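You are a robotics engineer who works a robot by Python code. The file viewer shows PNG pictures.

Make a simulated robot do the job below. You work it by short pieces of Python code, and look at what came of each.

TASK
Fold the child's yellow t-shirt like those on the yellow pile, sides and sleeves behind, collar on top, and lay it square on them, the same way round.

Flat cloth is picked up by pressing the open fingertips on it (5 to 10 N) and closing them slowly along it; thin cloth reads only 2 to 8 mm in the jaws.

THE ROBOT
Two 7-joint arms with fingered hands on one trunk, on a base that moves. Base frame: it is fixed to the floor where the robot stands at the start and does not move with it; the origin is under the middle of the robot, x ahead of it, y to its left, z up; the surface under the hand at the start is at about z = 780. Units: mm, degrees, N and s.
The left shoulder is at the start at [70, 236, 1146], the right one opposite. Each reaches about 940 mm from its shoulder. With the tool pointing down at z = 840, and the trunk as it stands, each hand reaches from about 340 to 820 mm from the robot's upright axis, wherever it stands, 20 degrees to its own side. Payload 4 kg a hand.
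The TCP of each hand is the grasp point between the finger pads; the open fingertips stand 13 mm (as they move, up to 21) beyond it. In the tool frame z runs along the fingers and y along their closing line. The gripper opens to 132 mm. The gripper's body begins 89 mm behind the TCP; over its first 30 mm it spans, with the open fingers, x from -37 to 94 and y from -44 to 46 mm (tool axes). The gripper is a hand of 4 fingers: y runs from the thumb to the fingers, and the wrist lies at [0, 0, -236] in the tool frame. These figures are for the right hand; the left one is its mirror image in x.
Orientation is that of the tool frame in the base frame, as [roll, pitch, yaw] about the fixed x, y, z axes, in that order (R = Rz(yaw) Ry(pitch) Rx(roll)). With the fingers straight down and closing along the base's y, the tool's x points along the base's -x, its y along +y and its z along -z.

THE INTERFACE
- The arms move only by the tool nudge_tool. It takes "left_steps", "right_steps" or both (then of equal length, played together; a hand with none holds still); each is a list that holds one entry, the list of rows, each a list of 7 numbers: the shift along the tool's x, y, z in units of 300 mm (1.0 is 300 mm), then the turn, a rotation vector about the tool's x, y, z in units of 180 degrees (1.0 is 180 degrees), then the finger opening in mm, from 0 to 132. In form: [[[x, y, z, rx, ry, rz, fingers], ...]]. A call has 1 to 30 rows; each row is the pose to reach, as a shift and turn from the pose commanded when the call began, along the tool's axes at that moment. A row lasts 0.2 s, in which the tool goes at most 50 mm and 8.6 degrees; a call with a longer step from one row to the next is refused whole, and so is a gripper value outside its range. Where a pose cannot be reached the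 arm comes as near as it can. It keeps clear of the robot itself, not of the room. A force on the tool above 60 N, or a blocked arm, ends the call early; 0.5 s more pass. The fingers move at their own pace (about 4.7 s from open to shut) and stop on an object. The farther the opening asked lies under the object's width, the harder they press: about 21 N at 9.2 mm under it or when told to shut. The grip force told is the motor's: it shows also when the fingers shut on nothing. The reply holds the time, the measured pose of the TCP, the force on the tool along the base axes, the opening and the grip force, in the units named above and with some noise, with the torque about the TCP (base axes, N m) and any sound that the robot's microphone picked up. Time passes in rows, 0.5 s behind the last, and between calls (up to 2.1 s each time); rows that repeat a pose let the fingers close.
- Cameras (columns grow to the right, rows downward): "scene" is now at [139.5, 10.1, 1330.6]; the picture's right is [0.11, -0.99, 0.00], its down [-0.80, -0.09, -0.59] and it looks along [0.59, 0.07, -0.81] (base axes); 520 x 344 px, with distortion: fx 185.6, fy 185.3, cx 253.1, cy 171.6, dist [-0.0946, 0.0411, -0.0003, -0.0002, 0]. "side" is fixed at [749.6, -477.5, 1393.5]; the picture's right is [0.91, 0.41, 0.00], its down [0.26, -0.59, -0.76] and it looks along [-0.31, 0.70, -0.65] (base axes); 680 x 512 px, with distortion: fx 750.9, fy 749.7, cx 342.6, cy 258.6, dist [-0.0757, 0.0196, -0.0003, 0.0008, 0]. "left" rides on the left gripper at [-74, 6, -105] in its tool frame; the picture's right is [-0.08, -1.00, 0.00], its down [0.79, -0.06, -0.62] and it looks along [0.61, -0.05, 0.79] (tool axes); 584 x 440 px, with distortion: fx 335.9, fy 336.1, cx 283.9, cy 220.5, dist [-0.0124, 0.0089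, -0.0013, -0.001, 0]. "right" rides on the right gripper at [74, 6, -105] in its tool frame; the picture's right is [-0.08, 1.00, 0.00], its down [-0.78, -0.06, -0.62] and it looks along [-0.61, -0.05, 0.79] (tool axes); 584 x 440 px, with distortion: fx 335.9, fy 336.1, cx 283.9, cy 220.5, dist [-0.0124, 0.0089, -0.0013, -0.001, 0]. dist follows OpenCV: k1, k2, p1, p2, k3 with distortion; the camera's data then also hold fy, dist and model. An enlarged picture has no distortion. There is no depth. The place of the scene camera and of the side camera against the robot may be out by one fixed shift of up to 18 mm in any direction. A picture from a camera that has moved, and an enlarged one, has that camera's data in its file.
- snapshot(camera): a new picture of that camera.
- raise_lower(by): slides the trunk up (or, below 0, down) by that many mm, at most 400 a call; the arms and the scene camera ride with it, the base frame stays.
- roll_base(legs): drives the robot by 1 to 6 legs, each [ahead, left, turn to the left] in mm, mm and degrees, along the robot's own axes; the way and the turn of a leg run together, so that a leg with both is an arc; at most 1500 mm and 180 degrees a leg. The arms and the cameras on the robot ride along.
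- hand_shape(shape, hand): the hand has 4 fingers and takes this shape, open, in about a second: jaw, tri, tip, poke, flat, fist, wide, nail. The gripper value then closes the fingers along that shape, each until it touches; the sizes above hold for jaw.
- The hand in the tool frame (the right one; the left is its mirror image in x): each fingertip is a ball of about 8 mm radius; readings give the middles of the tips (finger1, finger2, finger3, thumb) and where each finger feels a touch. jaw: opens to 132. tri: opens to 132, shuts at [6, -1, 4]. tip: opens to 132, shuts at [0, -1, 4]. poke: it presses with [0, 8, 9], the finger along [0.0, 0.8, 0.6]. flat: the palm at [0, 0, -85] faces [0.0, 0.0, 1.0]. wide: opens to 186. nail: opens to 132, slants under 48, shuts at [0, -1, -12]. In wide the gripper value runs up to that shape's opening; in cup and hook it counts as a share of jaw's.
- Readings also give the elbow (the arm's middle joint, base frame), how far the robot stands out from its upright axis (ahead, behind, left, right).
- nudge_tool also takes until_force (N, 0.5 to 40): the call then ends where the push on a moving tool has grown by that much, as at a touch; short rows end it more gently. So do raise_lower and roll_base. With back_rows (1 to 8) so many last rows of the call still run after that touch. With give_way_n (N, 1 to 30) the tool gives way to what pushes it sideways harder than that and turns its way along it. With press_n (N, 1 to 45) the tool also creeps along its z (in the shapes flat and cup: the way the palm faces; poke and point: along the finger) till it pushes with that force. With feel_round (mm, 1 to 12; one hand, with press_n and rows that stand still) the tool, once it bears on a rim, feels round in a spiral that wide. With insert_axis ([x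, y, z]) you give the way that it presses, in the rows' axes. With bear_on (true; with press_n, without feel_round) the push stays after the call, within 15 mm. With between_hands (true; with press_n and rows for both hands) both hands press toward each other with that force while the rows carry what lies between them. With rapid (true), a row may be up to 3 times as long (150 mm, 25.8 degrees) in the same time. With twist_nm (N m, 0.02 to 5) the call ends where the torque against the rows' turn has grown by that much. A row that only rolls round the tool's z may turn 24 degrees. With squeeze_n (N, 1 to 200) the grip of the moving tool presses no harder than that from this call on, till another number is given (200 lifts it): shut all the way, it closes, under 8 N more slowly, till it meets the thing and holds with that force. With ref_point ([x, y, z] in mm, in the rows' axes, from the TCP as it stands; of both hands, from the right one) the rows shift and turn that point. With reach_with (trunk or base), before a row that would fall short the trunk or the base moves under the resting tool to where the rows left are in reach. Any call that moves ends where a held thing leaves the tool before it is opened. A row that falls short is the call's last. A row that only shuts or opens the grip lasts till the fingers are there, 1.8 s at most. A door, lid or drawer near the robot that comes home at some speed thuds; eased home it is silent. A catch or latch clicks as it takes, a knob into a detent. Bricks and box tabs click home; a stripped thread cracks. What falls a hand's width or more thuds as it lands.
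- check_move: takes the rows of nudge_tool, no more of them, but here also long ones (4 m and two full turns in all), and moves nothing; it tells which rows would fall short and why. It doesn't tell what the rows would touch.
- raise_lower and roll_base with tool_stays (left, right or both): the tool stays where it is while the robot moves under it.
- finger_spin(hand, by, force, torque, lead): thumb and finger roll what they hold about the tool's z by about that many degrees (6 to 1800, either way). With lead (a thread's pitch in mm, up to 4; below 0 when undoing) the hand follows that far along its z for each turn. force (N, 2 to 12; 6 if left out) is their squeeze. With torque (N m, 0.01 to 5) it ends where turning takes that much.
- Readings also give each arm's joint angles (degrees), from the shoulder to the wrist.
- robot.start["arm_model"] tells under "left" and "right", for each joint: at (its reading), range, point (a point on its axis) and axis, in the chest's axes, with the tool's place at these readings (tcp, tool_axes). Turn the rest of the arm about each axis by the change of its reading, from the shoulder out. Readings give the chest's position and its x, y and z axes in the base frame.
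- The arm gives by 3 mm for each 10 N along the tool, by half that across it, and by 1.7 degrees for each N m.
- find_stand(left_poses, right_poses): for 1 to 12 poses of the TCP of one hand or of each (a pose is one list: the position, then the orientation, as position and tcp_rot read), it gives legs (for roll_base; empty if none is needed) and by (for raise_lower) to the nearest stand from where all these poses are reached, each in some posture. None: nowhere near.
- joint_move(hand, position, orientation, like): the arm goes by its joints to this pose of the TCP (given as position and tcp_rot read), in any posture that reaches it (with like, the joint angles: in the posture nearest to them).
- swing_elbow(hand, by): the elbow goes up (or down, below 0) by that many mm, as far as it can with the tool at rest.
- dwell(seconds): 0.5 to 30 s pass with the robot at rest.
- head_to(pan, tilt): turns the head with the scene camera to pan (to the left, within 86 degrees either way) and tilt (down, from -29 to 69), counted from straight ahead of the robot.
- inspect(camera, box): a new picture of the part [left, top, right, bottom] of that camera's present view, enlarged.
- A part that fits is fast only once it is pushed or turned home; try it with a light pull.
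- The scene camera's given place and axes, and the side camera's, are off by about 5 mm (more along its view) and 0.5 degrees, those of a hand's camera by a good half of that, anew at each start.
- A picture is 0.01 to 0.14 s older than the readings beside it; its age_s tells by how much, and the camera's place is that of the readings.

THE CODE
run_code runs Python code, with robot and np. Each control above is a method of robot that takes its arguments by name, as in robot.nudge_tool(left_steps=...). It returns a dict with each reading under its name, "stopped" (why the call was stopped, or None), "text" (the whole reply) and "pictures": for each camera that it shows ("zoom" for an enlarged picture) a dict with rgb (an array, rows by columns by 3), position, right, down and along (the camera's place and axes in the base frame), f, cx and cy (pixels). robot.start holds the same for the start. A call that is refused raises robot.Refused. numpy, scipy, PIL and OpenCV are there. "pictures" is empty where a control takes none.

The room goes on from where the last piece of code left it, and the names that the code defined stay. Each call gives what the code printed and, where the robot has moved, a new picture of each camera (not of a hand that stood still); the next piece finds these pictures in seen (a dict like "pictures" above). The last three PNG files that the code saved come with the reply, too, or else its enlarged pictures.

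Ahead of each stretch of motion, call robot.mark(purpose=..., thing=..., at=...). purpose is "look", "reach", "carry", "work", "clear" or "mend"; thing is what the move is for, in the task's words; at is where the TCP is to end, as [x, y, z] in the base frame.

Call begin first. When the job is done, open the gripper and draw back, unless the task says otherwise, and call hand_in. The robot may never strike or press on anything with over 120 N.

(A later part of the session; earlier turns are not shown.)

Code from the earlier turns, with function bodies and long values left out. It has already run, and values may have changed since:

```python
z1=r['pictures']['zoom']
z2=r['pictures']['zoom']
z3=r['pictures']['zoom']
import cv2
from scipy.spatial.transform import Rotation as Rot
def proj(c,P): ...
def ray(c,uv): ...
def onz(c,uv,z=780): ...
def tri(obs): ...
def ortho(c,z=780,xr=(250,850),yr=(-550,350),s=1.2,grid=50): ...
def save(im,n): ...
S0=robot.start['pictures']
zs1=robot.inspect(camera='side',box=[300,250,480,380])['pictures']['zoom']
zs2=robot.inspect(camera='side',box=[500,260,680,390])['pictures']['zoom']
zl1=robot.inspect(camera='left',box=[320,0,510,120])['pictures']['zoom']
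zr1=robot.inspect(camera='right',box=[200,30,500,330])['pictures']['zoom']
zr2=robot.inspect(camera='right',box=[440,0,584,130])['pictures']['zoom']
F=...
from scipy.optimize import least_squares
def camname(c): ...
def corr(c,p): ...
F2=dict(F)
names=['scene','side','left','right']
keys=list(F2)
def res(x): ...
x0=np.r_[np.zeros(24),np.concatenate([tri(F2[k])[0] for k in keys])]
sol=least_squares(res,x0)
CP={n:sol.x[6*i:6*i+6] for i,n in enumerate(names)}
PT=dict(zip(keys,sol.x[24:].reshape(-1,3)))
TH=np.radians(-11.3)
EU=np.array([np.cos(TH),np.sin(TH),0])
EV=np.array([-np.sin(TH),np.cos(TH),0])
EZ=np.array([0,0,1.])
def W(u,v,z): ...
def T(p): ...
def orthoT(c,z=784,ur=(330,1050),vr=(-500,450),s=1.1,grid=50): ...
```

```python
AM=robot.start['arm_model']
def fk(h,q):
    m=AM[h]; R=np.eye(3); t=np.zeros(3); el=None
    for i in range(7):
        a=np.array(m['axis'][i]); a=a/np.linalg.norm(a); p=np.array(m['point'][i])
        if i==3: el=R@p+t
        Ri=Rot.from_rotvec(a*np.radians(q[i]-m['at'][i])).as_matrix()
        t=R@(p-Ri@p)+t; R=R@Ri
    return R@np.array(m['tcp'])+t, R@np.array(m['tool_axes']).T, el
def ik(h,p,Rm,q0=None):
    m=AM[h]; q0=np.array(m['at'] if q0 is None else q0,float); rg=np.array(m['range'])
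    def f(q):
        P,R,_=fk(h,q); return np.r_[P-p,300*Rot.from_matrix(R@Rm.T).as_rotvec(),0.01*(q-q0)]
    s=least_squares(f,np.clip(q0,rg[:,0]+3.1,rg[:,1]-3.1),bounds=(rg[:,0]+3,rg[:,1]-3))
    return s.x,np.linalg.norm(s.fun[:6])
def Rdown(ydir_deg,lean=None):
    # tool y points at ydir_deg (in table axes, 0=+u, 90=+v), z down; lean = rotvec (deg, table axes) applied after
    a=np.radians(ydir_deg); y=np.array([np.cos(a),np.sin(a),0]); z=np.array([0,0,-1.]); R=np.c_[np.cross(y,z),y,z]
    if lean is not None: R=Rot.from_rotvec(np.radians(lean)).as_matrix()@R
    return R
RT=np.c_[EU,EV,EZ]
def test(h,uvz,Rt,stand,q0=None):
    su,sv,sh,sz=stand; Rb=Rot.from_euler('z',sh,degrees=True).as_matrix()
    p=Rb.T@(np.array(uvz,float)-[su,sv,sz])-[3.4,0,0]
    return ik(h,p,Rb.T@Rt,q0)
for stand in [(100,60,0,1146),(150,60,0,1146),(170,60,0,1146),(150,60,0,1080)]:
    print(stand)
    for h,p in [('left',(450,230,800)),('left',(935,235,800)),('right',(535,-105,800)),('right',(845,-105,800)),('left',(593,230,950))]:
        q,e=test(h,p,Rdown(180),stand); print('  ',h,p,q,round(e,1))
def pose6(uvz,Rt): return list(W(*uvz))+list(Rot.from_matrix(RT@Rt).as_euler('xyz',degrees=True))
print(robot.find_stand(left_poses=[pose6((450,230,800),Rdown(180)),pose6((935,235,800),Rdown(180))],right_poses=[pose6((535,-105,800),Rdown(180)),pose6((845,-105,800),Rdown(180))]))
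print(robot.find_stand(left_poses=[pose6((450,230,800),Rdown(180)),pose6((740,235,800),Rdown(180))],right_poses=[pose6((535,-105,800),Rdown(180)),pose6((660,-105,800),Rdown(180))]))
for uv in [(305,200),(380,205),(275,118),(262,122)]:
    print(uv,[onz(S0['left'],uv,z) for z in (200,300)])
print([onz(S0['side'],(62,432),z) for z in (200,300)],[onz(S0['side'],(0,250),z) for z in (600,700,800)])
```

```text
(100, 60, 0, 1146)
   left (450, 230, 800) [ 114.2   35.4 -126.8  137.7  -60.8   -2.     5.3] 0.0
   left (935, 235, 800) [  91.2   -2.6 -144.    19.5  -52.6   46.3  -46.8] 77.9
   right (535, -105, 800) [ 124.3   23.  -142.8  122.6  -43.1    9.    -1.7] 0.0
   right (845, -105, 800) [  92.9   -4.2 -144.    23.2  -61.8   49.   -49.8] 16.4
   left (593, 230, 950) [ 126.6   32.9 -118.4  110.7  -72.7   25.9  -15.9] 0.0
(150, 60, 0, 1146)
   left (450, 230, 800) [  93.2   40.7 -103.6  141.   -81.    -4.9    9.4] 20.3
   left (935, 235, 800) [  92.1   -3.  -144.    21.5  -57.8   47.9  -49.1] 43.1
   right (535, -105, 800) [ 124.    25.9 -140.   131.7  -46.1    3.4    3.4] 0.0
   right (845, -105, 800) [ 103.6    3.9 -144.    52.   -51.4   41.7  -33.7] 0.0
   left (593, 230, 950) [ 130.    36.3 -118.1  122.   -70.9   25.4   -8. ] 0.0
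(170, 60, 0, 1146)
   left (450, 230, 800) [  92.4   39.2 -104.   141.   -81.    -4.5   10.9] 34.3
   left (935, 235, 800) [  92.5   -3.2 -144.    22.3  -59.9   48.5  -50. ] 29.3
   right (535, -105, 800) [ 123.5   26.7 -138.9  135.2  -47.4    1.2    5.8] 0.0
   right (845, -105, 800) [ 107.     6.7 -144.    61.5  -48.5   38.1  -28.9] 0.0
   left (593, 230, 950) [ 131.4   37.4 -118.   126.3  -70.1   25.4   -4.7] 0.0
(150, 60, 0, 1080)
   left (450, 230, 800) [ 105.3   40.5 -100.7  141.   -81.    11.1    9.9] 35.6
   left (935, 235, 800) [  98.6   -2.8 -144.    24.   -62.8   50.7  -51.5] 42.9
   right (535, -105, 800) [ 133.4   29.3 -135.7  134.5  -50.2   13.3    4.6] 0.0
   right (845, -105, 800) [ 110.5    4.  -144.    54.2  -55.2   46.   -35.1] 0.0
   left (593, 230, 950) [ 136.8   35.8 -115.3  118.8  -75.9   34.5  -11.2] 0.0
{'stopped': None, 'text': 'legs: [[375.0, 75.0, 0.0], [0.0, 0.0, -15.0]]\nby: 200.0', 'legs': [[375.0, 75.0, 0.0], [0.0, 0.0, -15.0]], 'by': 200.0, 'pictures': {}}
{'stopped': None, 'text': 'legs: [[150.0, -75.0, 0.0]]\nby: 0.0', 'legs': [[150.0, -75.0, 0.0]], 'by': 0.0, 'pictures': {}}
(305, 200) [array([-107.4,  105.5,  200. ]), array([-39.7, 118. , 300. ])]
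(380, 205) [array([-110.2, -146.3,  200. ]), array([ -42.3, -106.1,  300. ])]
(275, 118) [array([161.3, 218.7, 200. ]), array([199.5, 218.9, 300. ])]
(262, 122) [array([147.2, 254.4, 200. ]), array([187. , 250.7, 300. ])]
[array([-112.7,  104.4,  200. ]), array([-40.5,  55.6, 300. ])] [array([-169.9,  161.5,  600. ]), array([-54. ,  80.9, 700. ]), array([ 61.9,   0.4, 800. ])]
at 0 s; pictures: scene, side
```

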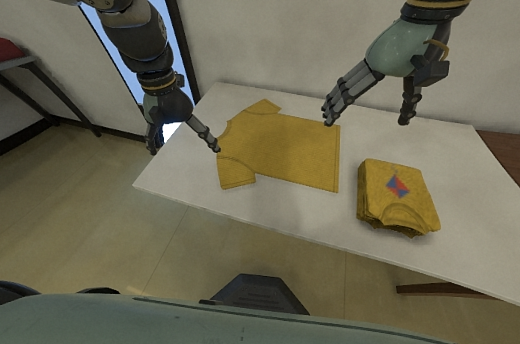

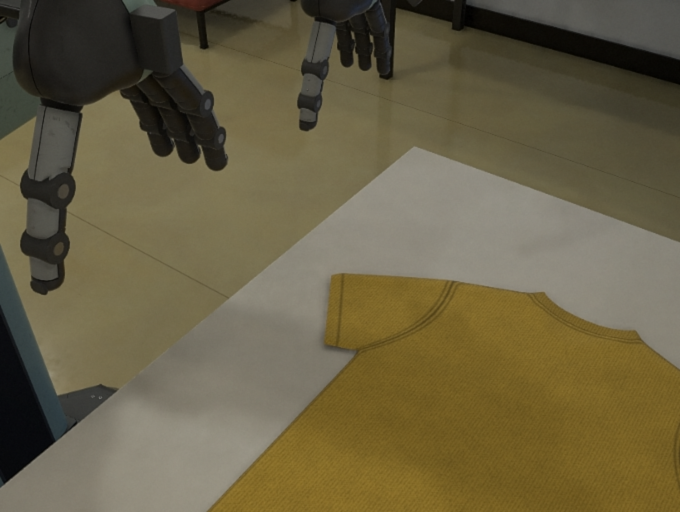

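```python
ST=dict(robot.start); LOG=[]
def upd(r,show=True):
    ST.update({k:v for k,v in r.items() if k not in('pictures',)})
    LOG.append({k:v for k,v in r.items() if k!='pictures'})
    if show:
        print('t',r.get('t'),'stopped:',r['stopped'])
        for h in('left','right'):
            if h+'_position' in r:
                print(' ',h,'uvz',T(r[h+'_position']),'rot',r[h+'_tcp_rot'],'F',r[h+'_force'],'w',r[h+'_gripper_width'],'gf',r[h+'_finger_force'])
    return r
def cur(h): return T(ST[h+'_position']), RT.T@Rot.from_euler('xyz',ST[h+'_tcp_rot'],degrees=True).as_matrix()
def mkrows(h,path,frm=None):
    p0,R0=frm if frm is not None else cur(h); out=[]
    for p,R,g in path:
        out.append([float(x) for x in list(R0.T@(np.array(p)-p0)/300)+list(Rot.from_matrix(R0.T@R).as_rotvec()/np.pi)+[g]])
    return [out]
def ease(n): 
    s=np.arange(1,n+1)/n; return 0.5-0.5*np.cos(np.pi*s)
def rint(R0,R1,s): return R0@Rot.from_rotvec(s*Rot.from_matrix(R0.T@R1).as_rotvec()).as_matrix()
def bez(P,s):
    P=[np.array(p,float) for p in P]
    while len(P)>1: P=[(1-s)*a+s*b for a,b in zip(P[:-1],P[1:])]
    return P[0]
def curve(h,pts,R1,g,n,frm=None):
    p0,R0=frm if frm is not None else cur(h)
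    return [(bez([p0]+list(pts),s),rint(R0,R1,s),g) for s in ease(n)]
def steps(L=None,R=None,frmL=None,frmR=None):
    k={}
    if L: k['left_steps']=mkrows('left',L,frmL)
    if R: k['right_steps']=mkrows('right',R,frmR)
    return k
def leg_to(u,v,hd):
    x,y,a=ST['robot x, y, heading']; d=W(u,v,0)[:2]-[x,y]; turn=np.degrees(TH)+hd-a
    m=np.radians(a+turn/2); c,s=np.cos(m),np.sin(m); k=1 if abs(turn)<1e-3 else np.radians(turn/2)/np.sin(np.radians(turn/2))
    return [float(k*(c*d[0]+s*d[1])),float(k*(-s*d[0]+c*d[1])),float(turn)]
def mark(purpose,thing,uvz): robot.mark(purpose=purpose,thing=thing,at=[float(x) for x in W(*uvz)])
for st in [(90,60,0,1146),(105,60,0,1146)]:
  for h,p,ln in [('left',(450,221,795),0),('left',(735,221,815),25),('left',(735,221,815),35),('right',(530,-92,795),0),('right',(655,-92,815),35)]:
    q,e=test(h,p,Rdown(90,[0,ln,0]),st); print(h,p,ln,q,round(e,1))
mark('reach',"yellow t-shirt's near sleeve and hem corner",(450,221,850))
r=upd(robot.roll_base(legs=[leg_to(100,60,0)])); print(ST['robot x, y, heading'],T(list(ST['robot x, y, heading'][:2])+[0]))
L=curve('left',[(450,221,930),(450,221,850)],Rdown(90),40,17)
R=curve('right',[(530,-92,980),(530,-92,850)],Rdown(90),44,17)
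k=steps(L,R); c=robot.check_move(**k); print(c['text'])
```

```text
left (450, 221, 795) 0 [ 115.1   32.2 -129.   135.3  -57.8   -1.4  -84.7] 0.0
left (735, 221, 815) 25 [  97.1   -2.5 -144.    35.1  -81.    60.2 -150.2] 45.1
left (735, 221, 815) 35 [  98.2   -0.8 -144.    40.1  -81.    62.9 -148.9] 84.0
right (530, -92, 795) 0 [ 118.3   25.5 -134.9  120.3  -50.7    7.6   87.2] 0.0
right (655, -92, 815) 35 [ 100.6   -0.1 -144.    50.3  -81.    64.8   35.2] 34.3
left (450, 221, 795) 0 [ 115.    32.1 -128.8  137.9  -58.    -2.8  -82.4] 0.0
left (735, 221, 815) 25 [  97.8   -2.1 -144.    37.3  -81.    60.5 -149.4] 35.4
left (735, 221, 815) 35 [  98.7   -0.4 -144.    42.2  -81.    63.1 -148.3] 74.5
right (530, -92, 795) 0 [ 118.6   26.  -134.8  123.2  -50.8    6.1   89. ] 0.0
right (655, -92, 815) 35 [ 101.     0.1 -144.    52.3  -81.    65.    35.8] 25.1
t 1.9 stopped: None
  left uvz [ 536.   278.3 1007.8] rot [-179.8, 0.2, 168.3] F [-0.1, 0.2, -0.3] w 131.9 gf 0.1
  right uvz [ 555.6 -104.7 1104.5] rot [-179.6, -0.5, 168.7] F [-0.1, 0.2, -0.2] w 131.9 gf 0.1
[114.6, 42.2, -11.0] [104.1  63.8   0. ]
every row is in reach
left fingertips at the last pose, as now bent (base frame): [[521.0, 196.0, 846.0], [498.0, 201.0, 846.0], [476.0, 205.0, 846.0], [469.0, 54.0, 847.0]]
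right fingertips at the last pose, as now bent (base frame): [[493.0, -117.0, 846.0], [515.0, -122.0, 846.0], [538.0, -127.0, 846.0], [486.0, -268.0, 847.0]]
at 2 s; pictures: scene, right, left, side
```

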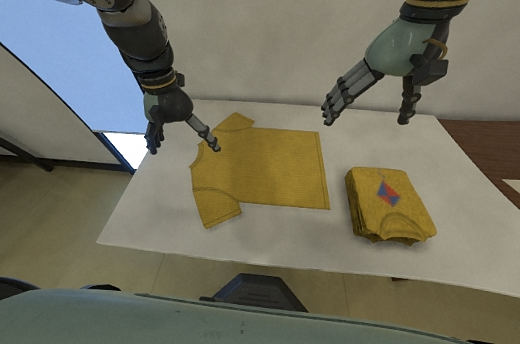

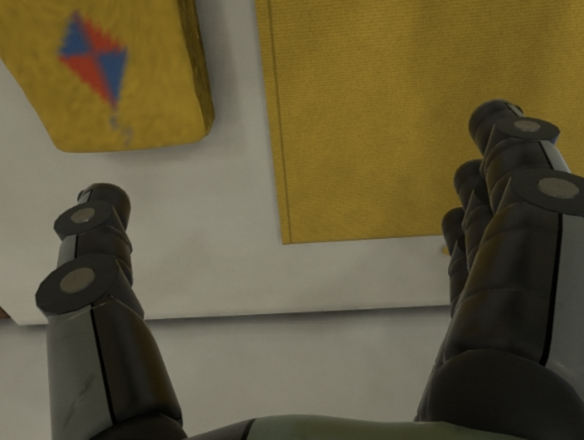

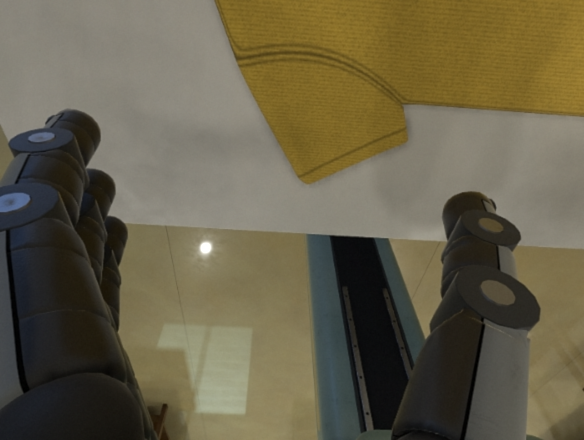

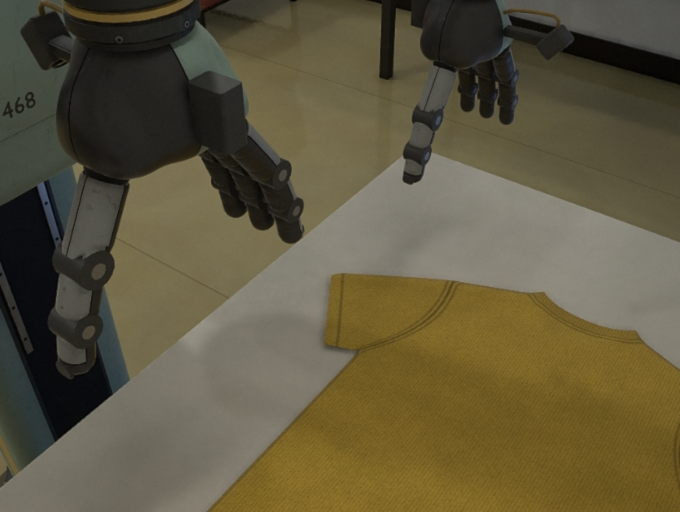

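```python
S1=dict(seen)
r=upd(robot.nudge_tool(**k))
print(r['left_fingertips'],r['right_fingertips'],r['left_joint angles'],r['right_joint angles'],r['chest position'])
```

```text
t 6.2 stopped: None
  left uvz [449.4 221.1 850.7] rot [179.9, -0.1, 168.8] F [0.2, -0.1, -0.1] w 39.8 gf 0.0
  right uvz [529.1 -92.6 850.5] rot [-180.0, -0.1, 168.9] F [0.4, 0.4, 0.1] w 44.0 gf 0.0
[[-23.0, 27.7, 4.7], [0.4, 28.5, 4.4], [23.3, 27.6, 4.7], [-0.6, -29.5, 3.4]] [[23.5, 29.8, 5.6], [0.3, 30.1, 4.8], [-23.2, 30.3, 5.1], [0.6, -31.3, 3.3]] [123.7, 34.0, -124.2, 140.7, -60.5, 7.3, -79.8] [121.9, 31.7, -125.9, 125.3, -60.4, 12.0, 88.1] [114.2, 40.5, 1145.9]
at 6 s; pictures: scene, right, left, side
```

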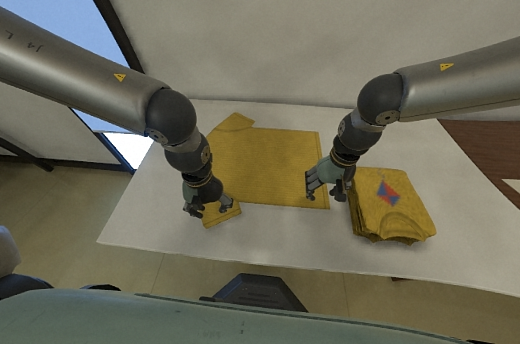

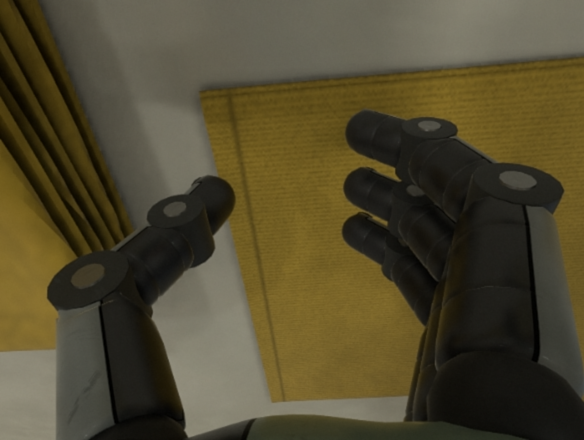

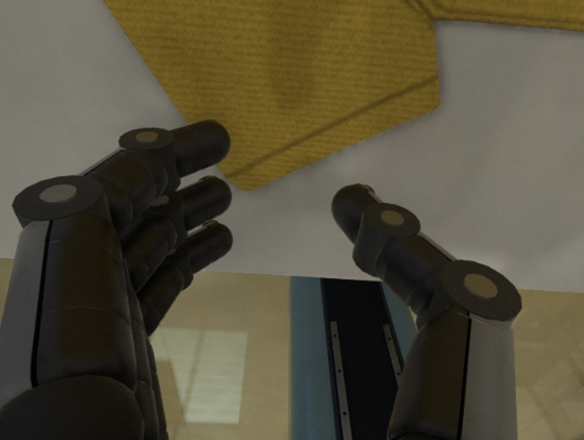

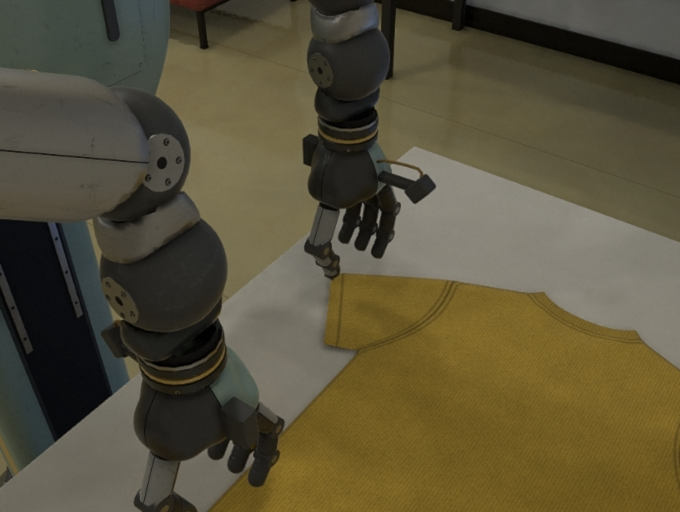

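```python
def ccam(name,c):
    # apply the start's fitted correction in the camera's own axes
    c0=S0[name]; A0=np.c_[c0['right'],c0['down'],c0['along']]; A=np.c_[c['right'],c['down'],c['along']]
    M=A@A0.T; p=CP[name]; return corr(c,np.r_[M@p[:3],M@p[3:]])
def tips(h,p=None,R=None):
    p0,R0=cur(h); p=p0 if p is None else np.array(p); R=R0 if R is None else R
    return [p+R@np.array(t) for t in ST[h+'_fingertips']]
def ov(name,z,ur,vr,s,pts=(),grid=20,c=None):
    im=orthoT(ccam(name,c if c is not None else seen[name]),z,ur,vr,s,grid)
    for p in pts: cv2.circle(im,(int((vr[1]-p[1])*s),int((ur[1]-p[0])*s)),int(8*s),(255,0,0),1)
    return im
a=ov('left',784,(380,560),(110,310),2.5,tips('left')); b=ov('right',784,(460,640),(-190,10),2.5,tips('right'))
save(np.hstack([a,b]),'a.png')
save(ov('scene',784,(330,1050),(-500,450),1.1,grid=50),'b.png')
```

```text
at 6 s; pictures: a.png, b.png
```

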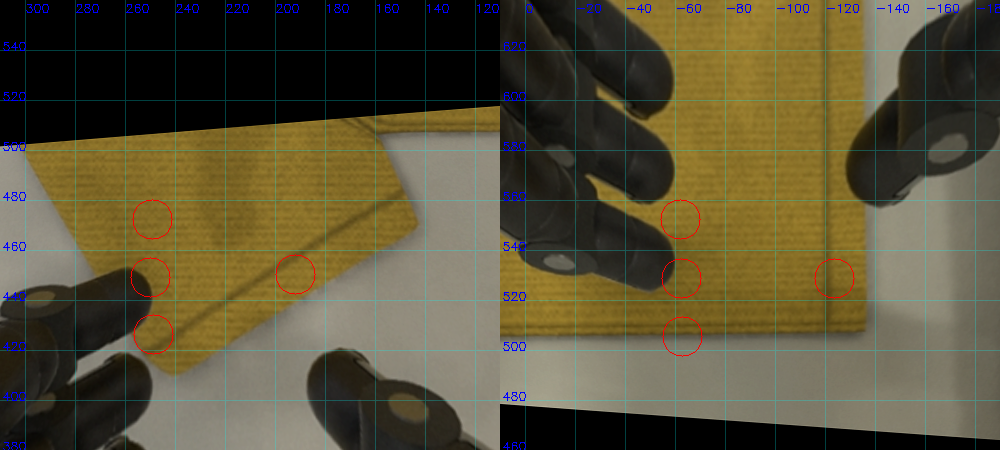

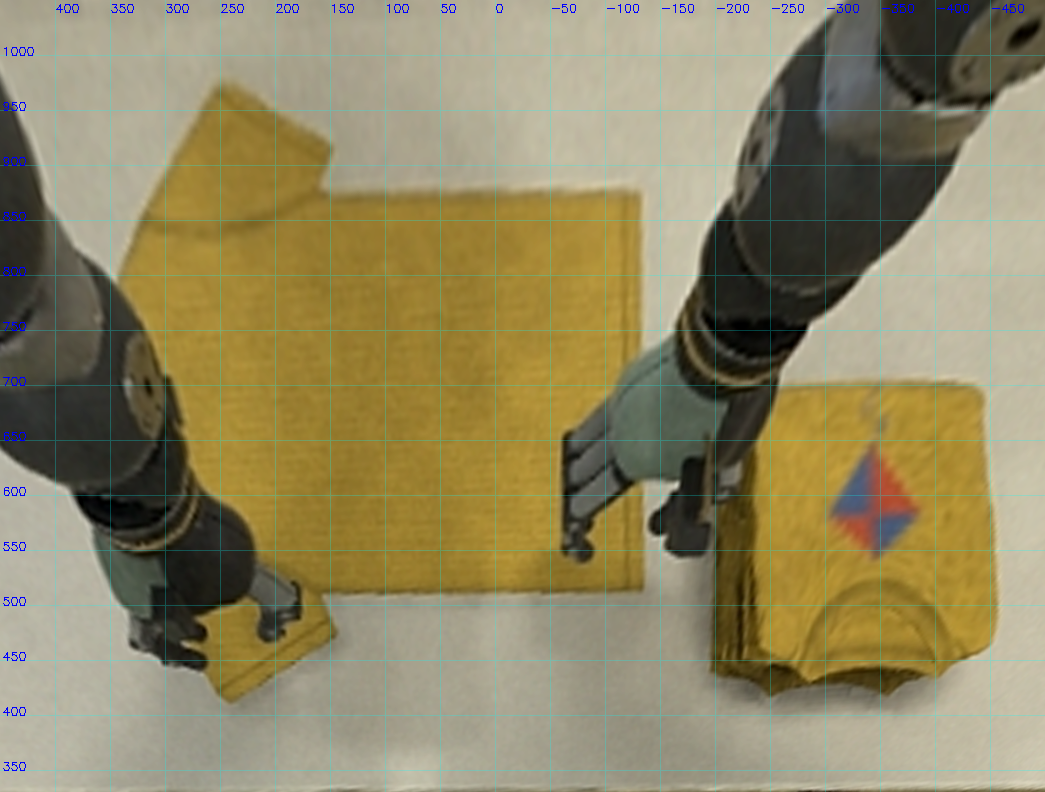

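```python
mark('reach',"yellow t-shirt's near sleeve and hem corner",(448,221,795))
L=curve('left',[(448,221,802)],Rdown(90),40,5); R=curve('right',[(526,-93,802)],Rdown(90),44,5)
r=upd(robot.nudge_tool(**steps(L,R)))
def still(g,n): return [[[0,0,0,0,0,0,g]]*n]
r=upd(robot.nudge_tool(left_steps=still(40,6),right_steps=still(44,6),press_n=7)); print(r['text'])
```

```text
t 7.6 stopped: None
  left uvz [448.2 220.5 802. ] rot [179.9, -0.1, 168.8] F [0.0, 0.1, 0.0] w 39.8 gf 0.1
  right uvz [526.7 -93.3 802. ] rot [180.0, 0.3, 168.5] F [0.0, 0.2, 0.2] w 44.0 gf 0.0
t 9.3 stopped: None
  left uvz [448.2 220.3 795.9] rot [180.0, 0.0, 168.8] F [0.2, 0.9, 8.4] w 40.5 gf 0.1
  right uvz [526.8 -93.2 793.3] rot [-179.9, 0.4, 168.5] F [-1.0, 0.1, 8.0] w 44.5 gf 0.1
t: 9.3
left_position: [482.7, 128.2, 795.9]
left_tcp_rot: [180.0, 0.0, 168.8]
left_force: [0.2, 0.9, 8.4]
left_mean force: [0.16, 0.29, 3.94]
left_moment: [-0.01, -0.09, -0.01]
left_gripper_width: 40.5
left_finger_force: 0.1
left_shape: jaw
left_fingertips: [[-23.0, 27.7, 4.7], [0.4, 28.5, 4.4], [23.3, 27.6, 4.7], [-0.6, -29.5, 3.4]]
left_joint angles: [113.4, 32.7, -125.8, 137.7, -60.6, -2.7, -81.9]
left_elbow: [539.9, 366.0, 1251.0]
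right_position: [498.3, -194.6, 793.3]
right_tcp_rot: [-179.9, 0.4, 168.5]
right_force: [-1.0, 0.1, 8.0]
right_mean force: [-0.29, 0.0, 3.24]
right_moment: [-0.1, 0.01, -0.01]
right_gripper_width: 44.5
right_finger_force: 0.1
right_shape: jaw
right_fingertips: [[23.5, 29.8, 5.6], [0.3, 30.1, 4.8], [-23.2, 30.3, 5.1], [0.6, -31.3, 3.3]]
right_joint angles: [114.4, 30.2, -128.7, 123.6, -57.5, 3.6, 87.6]
right_elbow: [391.0, -410.9, 1257.0]
left joints allow a turn about the tool's z of: [90.0, -250.0]
right joints allow a turn about the tool's z of: [90.0, -260.0]
trunk travel left (down, up): [-626.0, 314.0]
robot x, y, heading: [114.4, 42.3, -11.0]
stands out: [470.0, 290.0, 480.0, 470.0]
chest position: [113.1, 40.6, 1145.7]
chest axes: [[0.9809, -0.1944, -0.0023], [0.1944, 0.9809, -0.0001], [0.0023, -0.0004, 1.0]]
head pan, tilt: [6.5, 53.7]
at 9 s; pictures: scene, right, left, side
```

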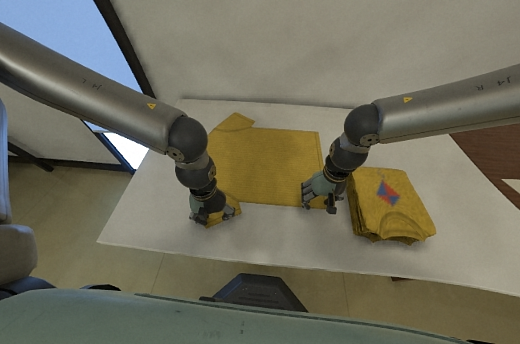

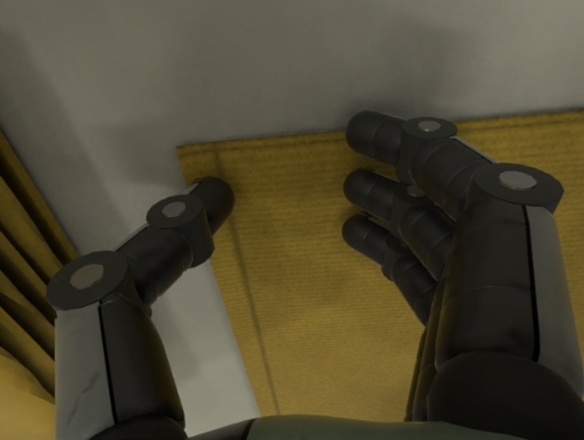

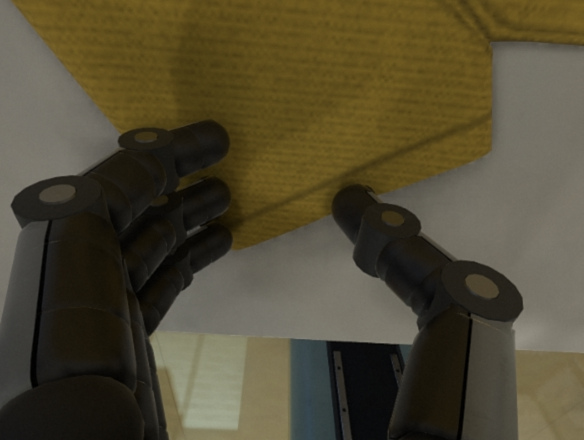

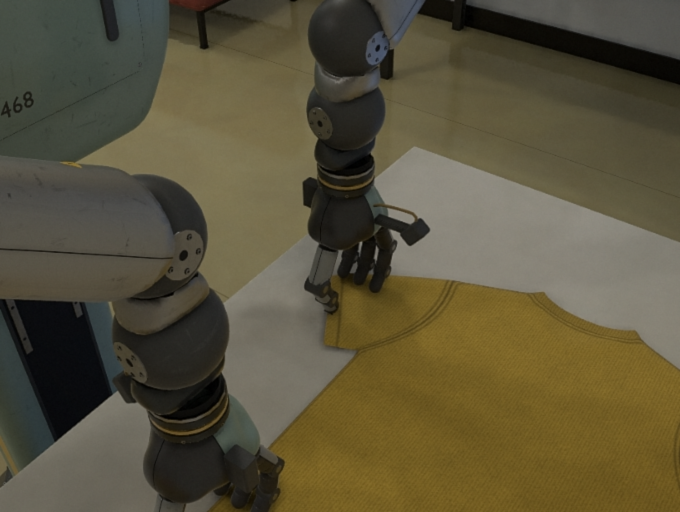

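```python
def closing(g0,n=9,follow=0.0,hold=3):
    gs=list(np.linspace(g0,0,n+1)[1:])+[0]*hold
    return [[[0,float(follow*(g0-max(g,4))/2/300),0,0,0,0,float(g)] for g in gs]]
mark('work',"yellow t-shirt's near side: pinch",(448,221,795))
r=upd(robot.nudge_tool(left_steps=closing(40),right_steps=closing(44,follow=0.7),press_n=7))
print(r['left_fingertips'],r['right_fingertips']); print([k for k in r if 'touch' in k or 'feel' in k])
```

```text
t 12.2 stopped: None
  left uvz [447.9 219.9 794.3] rot [179.9, 0.0, 168.8] F [0.2, 0.0, 9.9] w 2.7 gf 20.9
  right uvz [526.6 -79.7 793.5] rot [179.9, 0.5, 168.5] F [-0.6, -1.9, 9.8] w 4.6 gf 21.1
[[-23.0, -0.4, 2.2], [0.3, 9.4, 4.2], [23.2, -0.4, 0.7], [-0.4, -0.9, -0.5]] [[23.0, 0.8, 1.5], [-0.4, 13.0, 4.8], [-23.5, 2.7, 2.3], [-0.1, -5.1, -0.3]]
[]
at 12 s; pictures: scene, right, left, side
```

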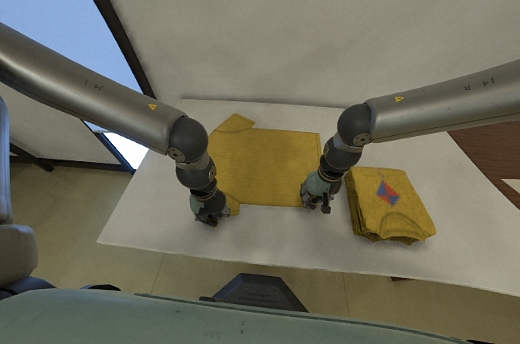

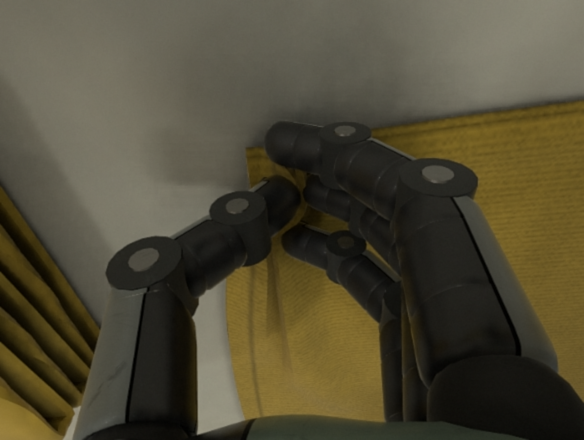

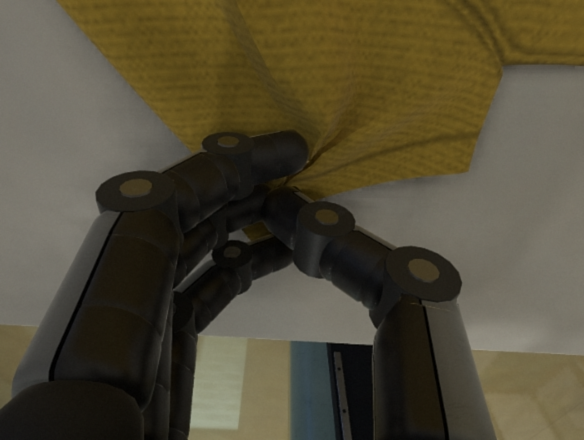

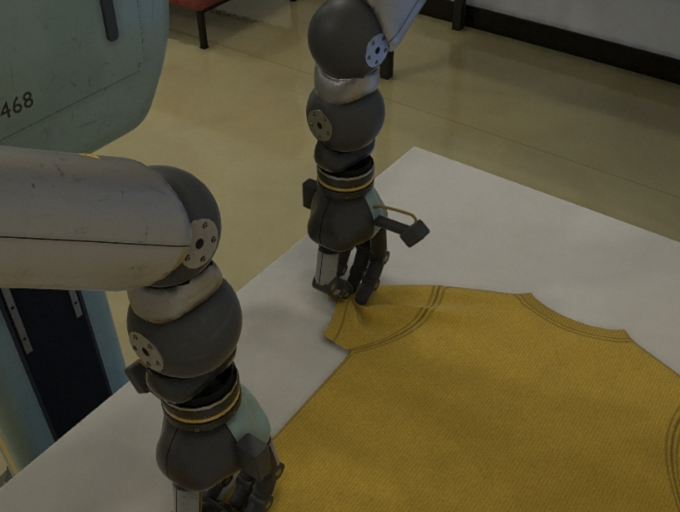

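```python
OUT=np.array([(510,-134),(870.5,-134),(870.5,155),(910,143),(970,245),(845,318),(748,366),(635,365),(535,318),(410,240),(472,142),(507,156)])
def outl(im,ur,vr,s,P=OUT,col=(255,0,0)):
    pts=np.array([[(vr[1]-p[1])*s,(ur[1]-p[0])*s] for p in P]).round().astype(np.int32); cv2.polylines(im,[pts],True,col,1); return im
def look(name='scene',z=784,ur=(380,1020),vr=(-220,420),s=1.4,P=OUT,fn='a.png',grid=50):
    c=seen[name]
    if name=='scene':
        cs=[proj(c,W(u,v,z)) for u in ur for v in vr]; cs=np.array(cs)
        box=[int(max(0,cs[:,0].min())),int(max(0,cs[:,1].min())),int(min(520,cs[:,0].max())),int(min(344,cs[:,1].max()))]
        c=robot.inspect(camera='scene',box=box)['pictures']['zoom']
    im=ov(name,z,ur,vr,s,grid=grid,c=c)
    if P is not None: outl(im,ur,vr,s,P)
    save(im,fn); return c
look(); look('side',fn='b.png');
```

```text
at 13 s; pictures: a.png, b.png
```

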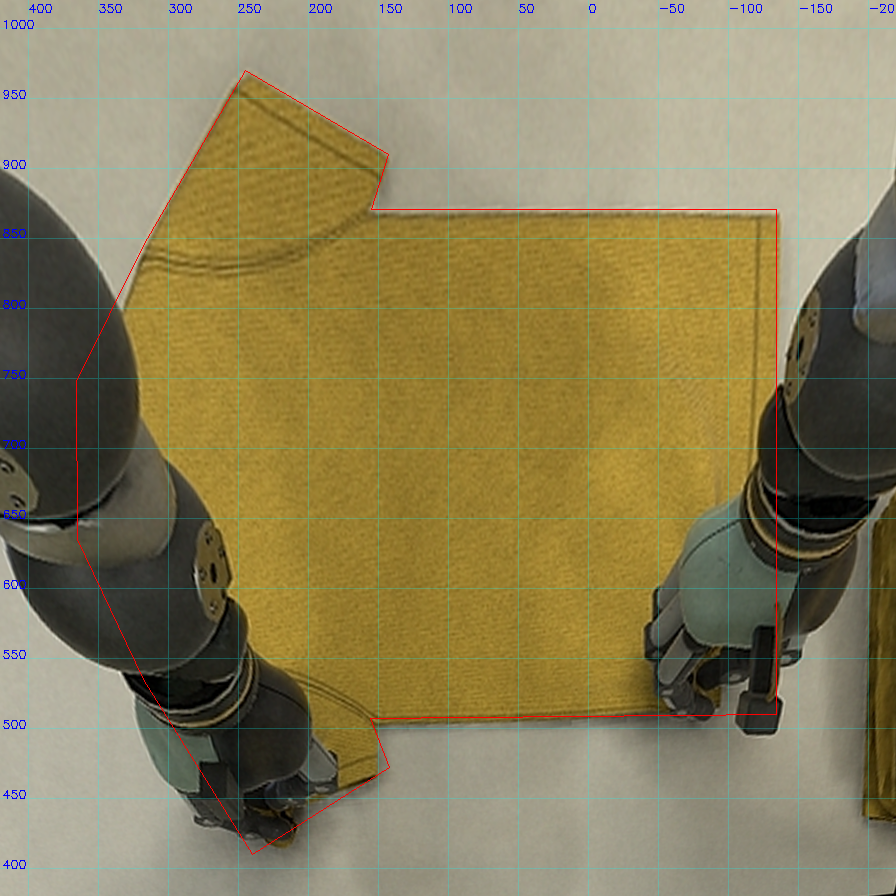

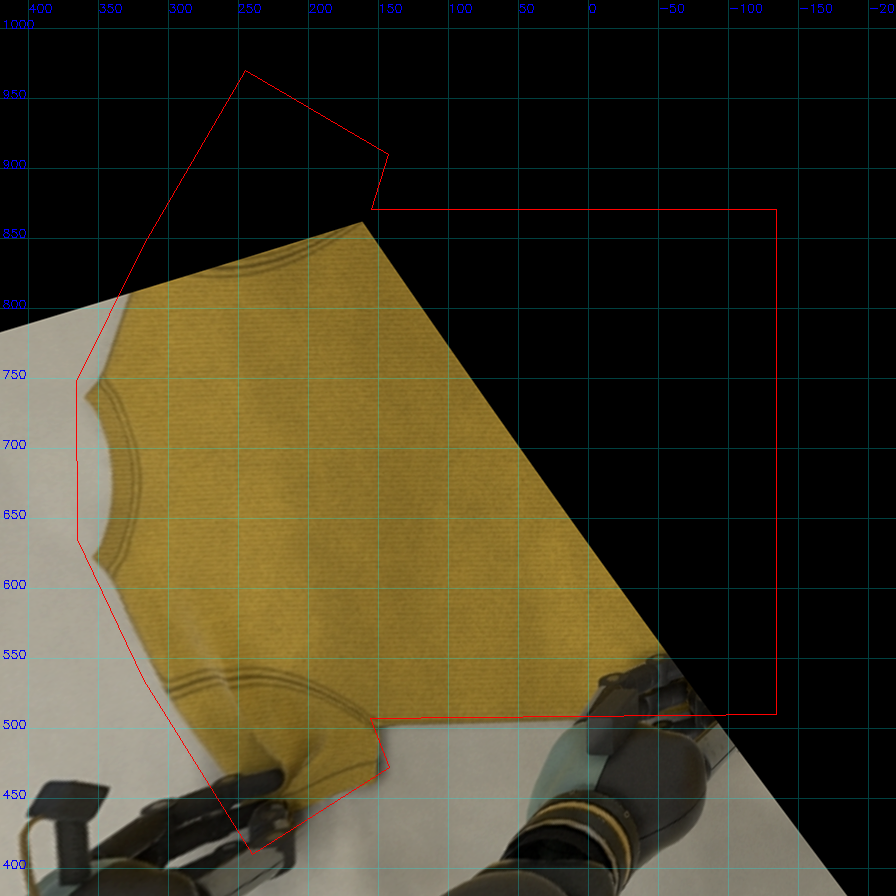

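```python
def cmd(h):
    p,R=cur(h); p=p.copy(); f=RT.T@np.array(ST[h+'_force']); p[2]-=0.3*max(0,f[2]) if f[2]>2 else 0; return p,R
def arc(h,end,hgt,R1,n,g=0):
    p0,R0=cur(h); end=np.array(end,float); out=[]
    for s in ease(n):
        ph=np.pi*s; w=0.5-0.5*np.cos(ph); p=p0+(end-p0)*w; p[2]=p0[2]+(end[2]-p0[2])*s+hgt*np.sin(ph)
        out.append((p,rint(R0,R1,w),g))
    return out
L=arc('left',(710,220,815),105,Rdown(90,[0,12,0]),20); R=arc('right',(641,-80,811),44,Rdown(90,[0,22,0]),20)
k=steps(L,R,cmd('left'),cmd('right')); c=robot.check_move(**k); print(c['text'])
if 'every row is in reach' in c['text']:
    mark('work',"yellow t-shirt's near side and sleeve: fold",(710,220,815))
    r=upd(robot.nudge_tool(**k))
```

```text
every row is in reach
left fingertips at the last pose, as now bent (base frame): [[761.0, 71.0, 810.0], [741.0, 86.0, 811.0], [717.0, 79.0, 819.0], [739.0, 75.0, 816.0]]
right fingertips at the last pose, as now bent (base frame): [[592.0, -200.0, 818.0], [614.0, -190.0, 805.0], [634.0, -205.0, 799.0], [612.0, -207.0, 810.0]]
t 14.0 stopped: stopped in row 5 (left hand): the held thing left the tool; the commanded pose is now the measured one
  left uvz [454.1 220.6 828.5] rot [180.0, -0.1, 168.8] F [-0.2, 0.0, -0.2] w 0.0 gf 20.9
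  right uvz [529.1 -79.  808.6] rot [-180.0, -0.2, 168.5] F [-0.1, 0.1, -0.1] w 0.0 gf 21.2
at 14 s; pictures: scene, right, left, side
```

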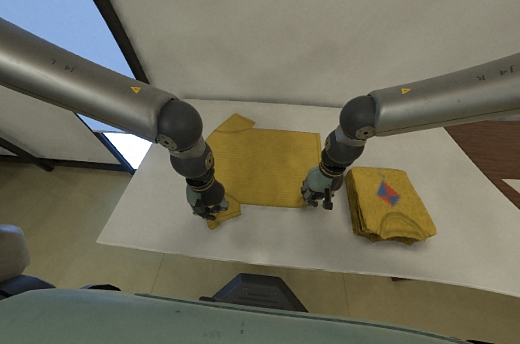

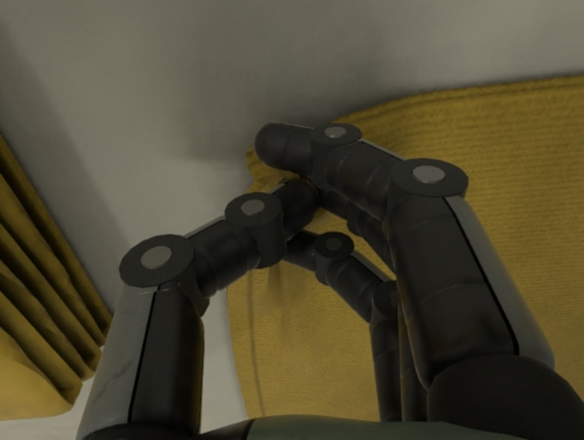

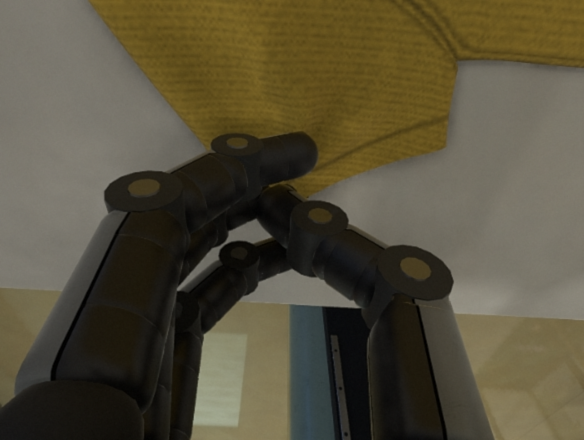

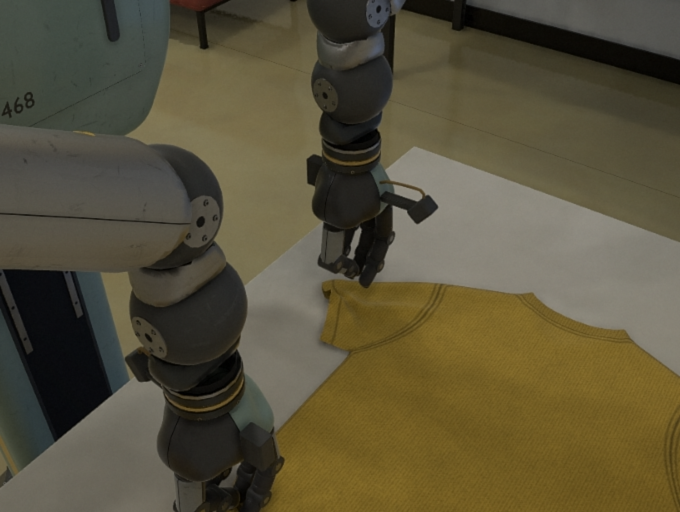

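```python
print(r['text'])
robot.inspect(camera='right',box=[200,80,400,280]);robot.inspect(camera='side',box=[290,220,450,360]);robot.inspect(camera='scene',box=[285,170,355,225]);
```

```text
t: 14.0
left_position: [488.5, 127.4, 828.5]
left_tcp_rot: [180.0, -0.1, 168.8]
left_force: [-0.2, 0.0, -0.2]
left_moment: [-0.01, -0.03, -0.01]
left_gripper_width: 0.0
left_finger_force: 20.9
left_shape: jaw
left_fingertips: [[-22.8, -3.0, 0.9], [-0.7, 13.0, 5.9], [22.5, -4.2, 0.5], [0.0, 1.0, -1.2]]
left_joint angles: [117.8, 34.4, -122.9, 138.7, -62.6, 3.3, -81.4]
left_elbow: [528.0, 376.0, 1271.9]
right_position: [503.4, -181.2, 808.6]
right_tcp_rot: [-180.0, -0.2, 168.5]
right_force: [-0.1, 0.1, -0.1]
right_moment: [-0.03, -0.01, 0.01]
right_gripper_width: 0.0
right_finger_force: 21.2
right_shape: jaw
right_fingertips: [[22.9, -3.2, -0.3], [0.2, 14.3, 6.9], [-23.0, -2.2, 1.5], [0.3, 1.7, -2.6]]
right_joint angles: [115.3, 28.7, -126.2, 122.8, -58.9, 6.7, 89.1]
right_elbow: [393.9, -403.0, 1265.0]
left joints allow a turn about the tool's z of: [90.0, -250.0]
right joints allow a turn about the tool's z of: [80.0, -260.0]
trunk travel left (down, up): [-625.0, 315.0]
robot x, y, heading: [114.5, 42.3, -11.0]
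stands out: [470.0, 290.0, 490.0, 460.0]
chest position: [114.2, 40.7, 1145.7]
chest axes: [[0.9809, -0.1944, -0.0031], [0.1944, 0.9809, -0.0001], [0.0031, -0.0005, 1.0]]
head pan, tilt: [6.5, 53.7]
stopped in row 5 (left hand): the held thing left the tool; the commanded pose is now the measured one
at 14 s; pictures: 028_zoom.png, 029_zoom.png, 030_zoom.png
```

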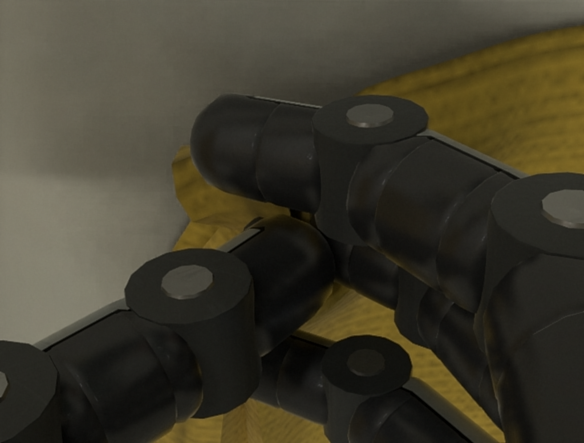

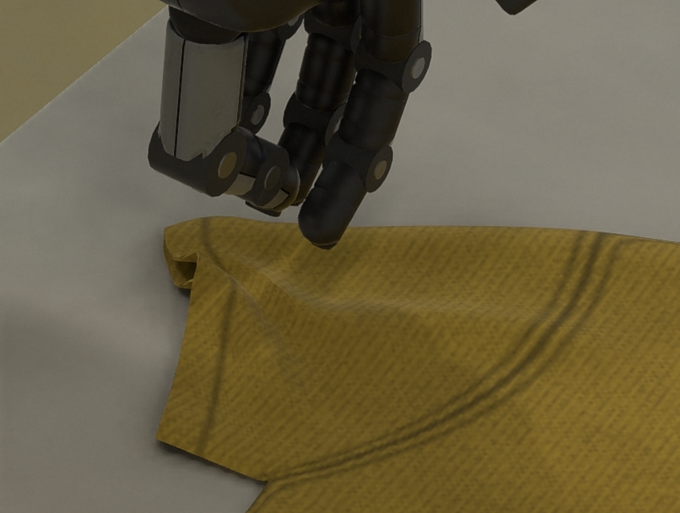

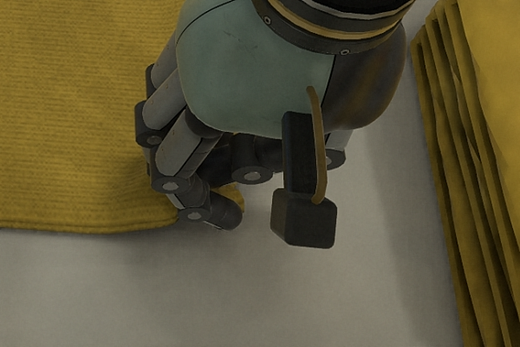

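```python
robot.inspect(camera='side',box=[170,420,300,512]);robot.inspect(camera='left',box=[160,60,460,290]);
look('side',ur=(380,620),vr=(60,380),s=2.6,fn='b.png',grid=20);
```

```text
at 14 s; pictures: b.png
```

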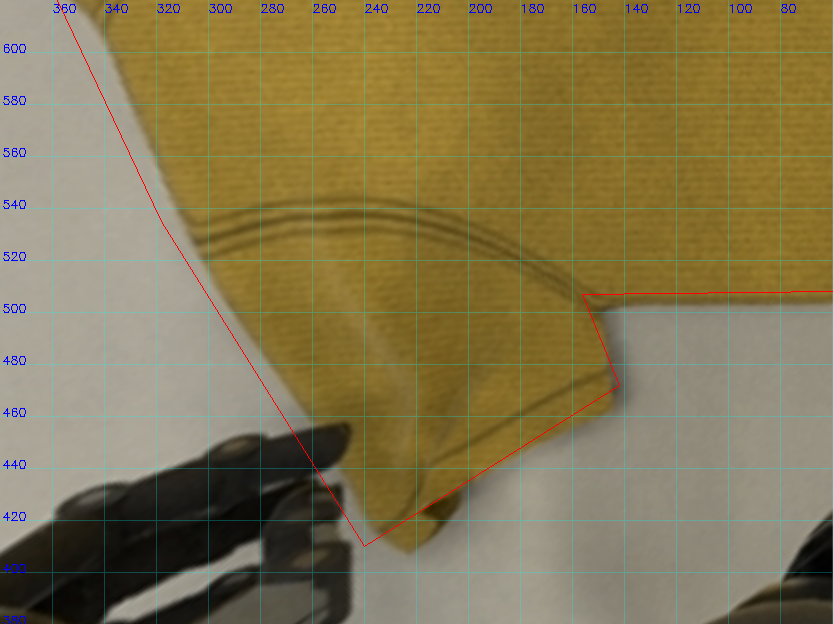

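```python
robot.inspect(camera='side',box=[170,420,300,512]);robot.inspect(camera='right',box=[215,120,365,330]);
```

```text
at 14 s; pictures: 033_zoom.png, 034_zoom.png
```

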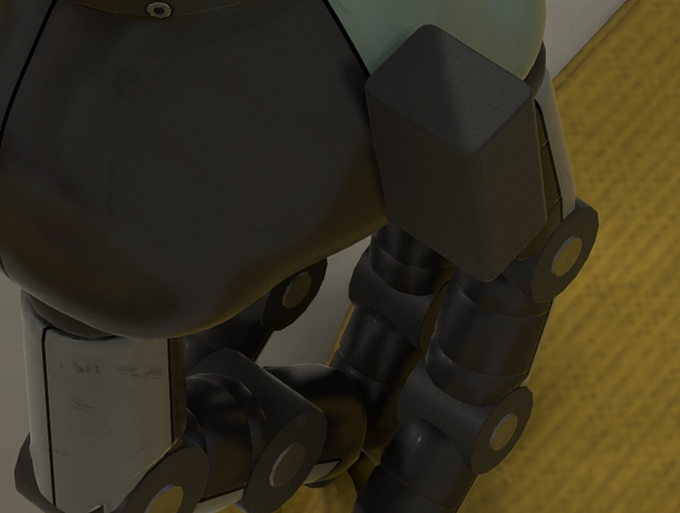

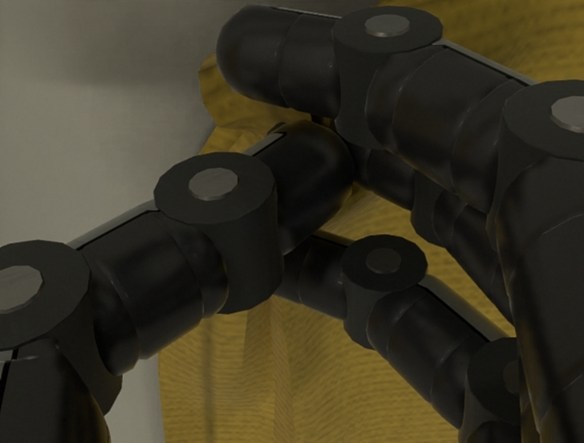

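```python
mark('mend',"yellow t-shirt's near sleeve: pinch again",(457,214,795))
L=curve('left',[(456,216,832),(457,214,832),(457,214,802)],Rdown(90),66,13)
r=upd(robot.nudge_tool(**steps(L)))
r=upd(robot.nudge_tool(left_steps=still(66,6),press_n=7))
robot.snapshot(camera='left')
gs=list(np.linspace(66,16,12)[1:])
r=upd(robot.nudge_tool(left_steps=[[[0,0,0,0,0,0,float(g)] for g in gs]],press_n=7)); print(r['left_fingertips'])
robot.inspect(camera='side',box=[290,220,450,360]);robot.inspect(camera='left',box=[160,60,460,290]);
```

```text
t 17.8 stopped: None
  left uvz [457.  213.9 802. ] rot [180.0, -0.2, 168.8] F [0.1, 0.1, -0.1] w 65.7 gf 0.0
  right uvz [529.1 -79.2 808.8] rot [-180.0, -0.3, 168.5] F [-0.1, 0.2, -0.1] w 0.0 gf 20.9
t 19.1 stopped: None
  left uvz [456.9 213.6 795.8] rot [-179.9, 0.0, 168.8] F [-0.9, 0.8, 7.6] w 65.5 gf 0.1
  right uvz [528.9 -79.2 808.8] rot [-180.0, -0.3, 168.5] F [0.0, 0.2, -0.1] w 0.0 gf 20.9
t 23.4 stopped: None
  left uvz [457.6 213.7 793.8] rot [179.9, 0.0, 168.8] F [0.7, 0.2, 2.6] w 14.8 gf 5.8
  right uvz [529.  -79.3 809. ] rot [-180.0, -0.3, 168.5] F [-0.1, 0.2, -0.1] w 0.0 gf 20.9
[[-23.4, 10.9, 2.8], [-0.8, 13.3, 2.7], [23.4, 10.2, 3.5], [0.0, -7.9, -0.7]]
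at 24 s; pictures: scene, left, side, 039_zoom.png, 040_zoom.png
```

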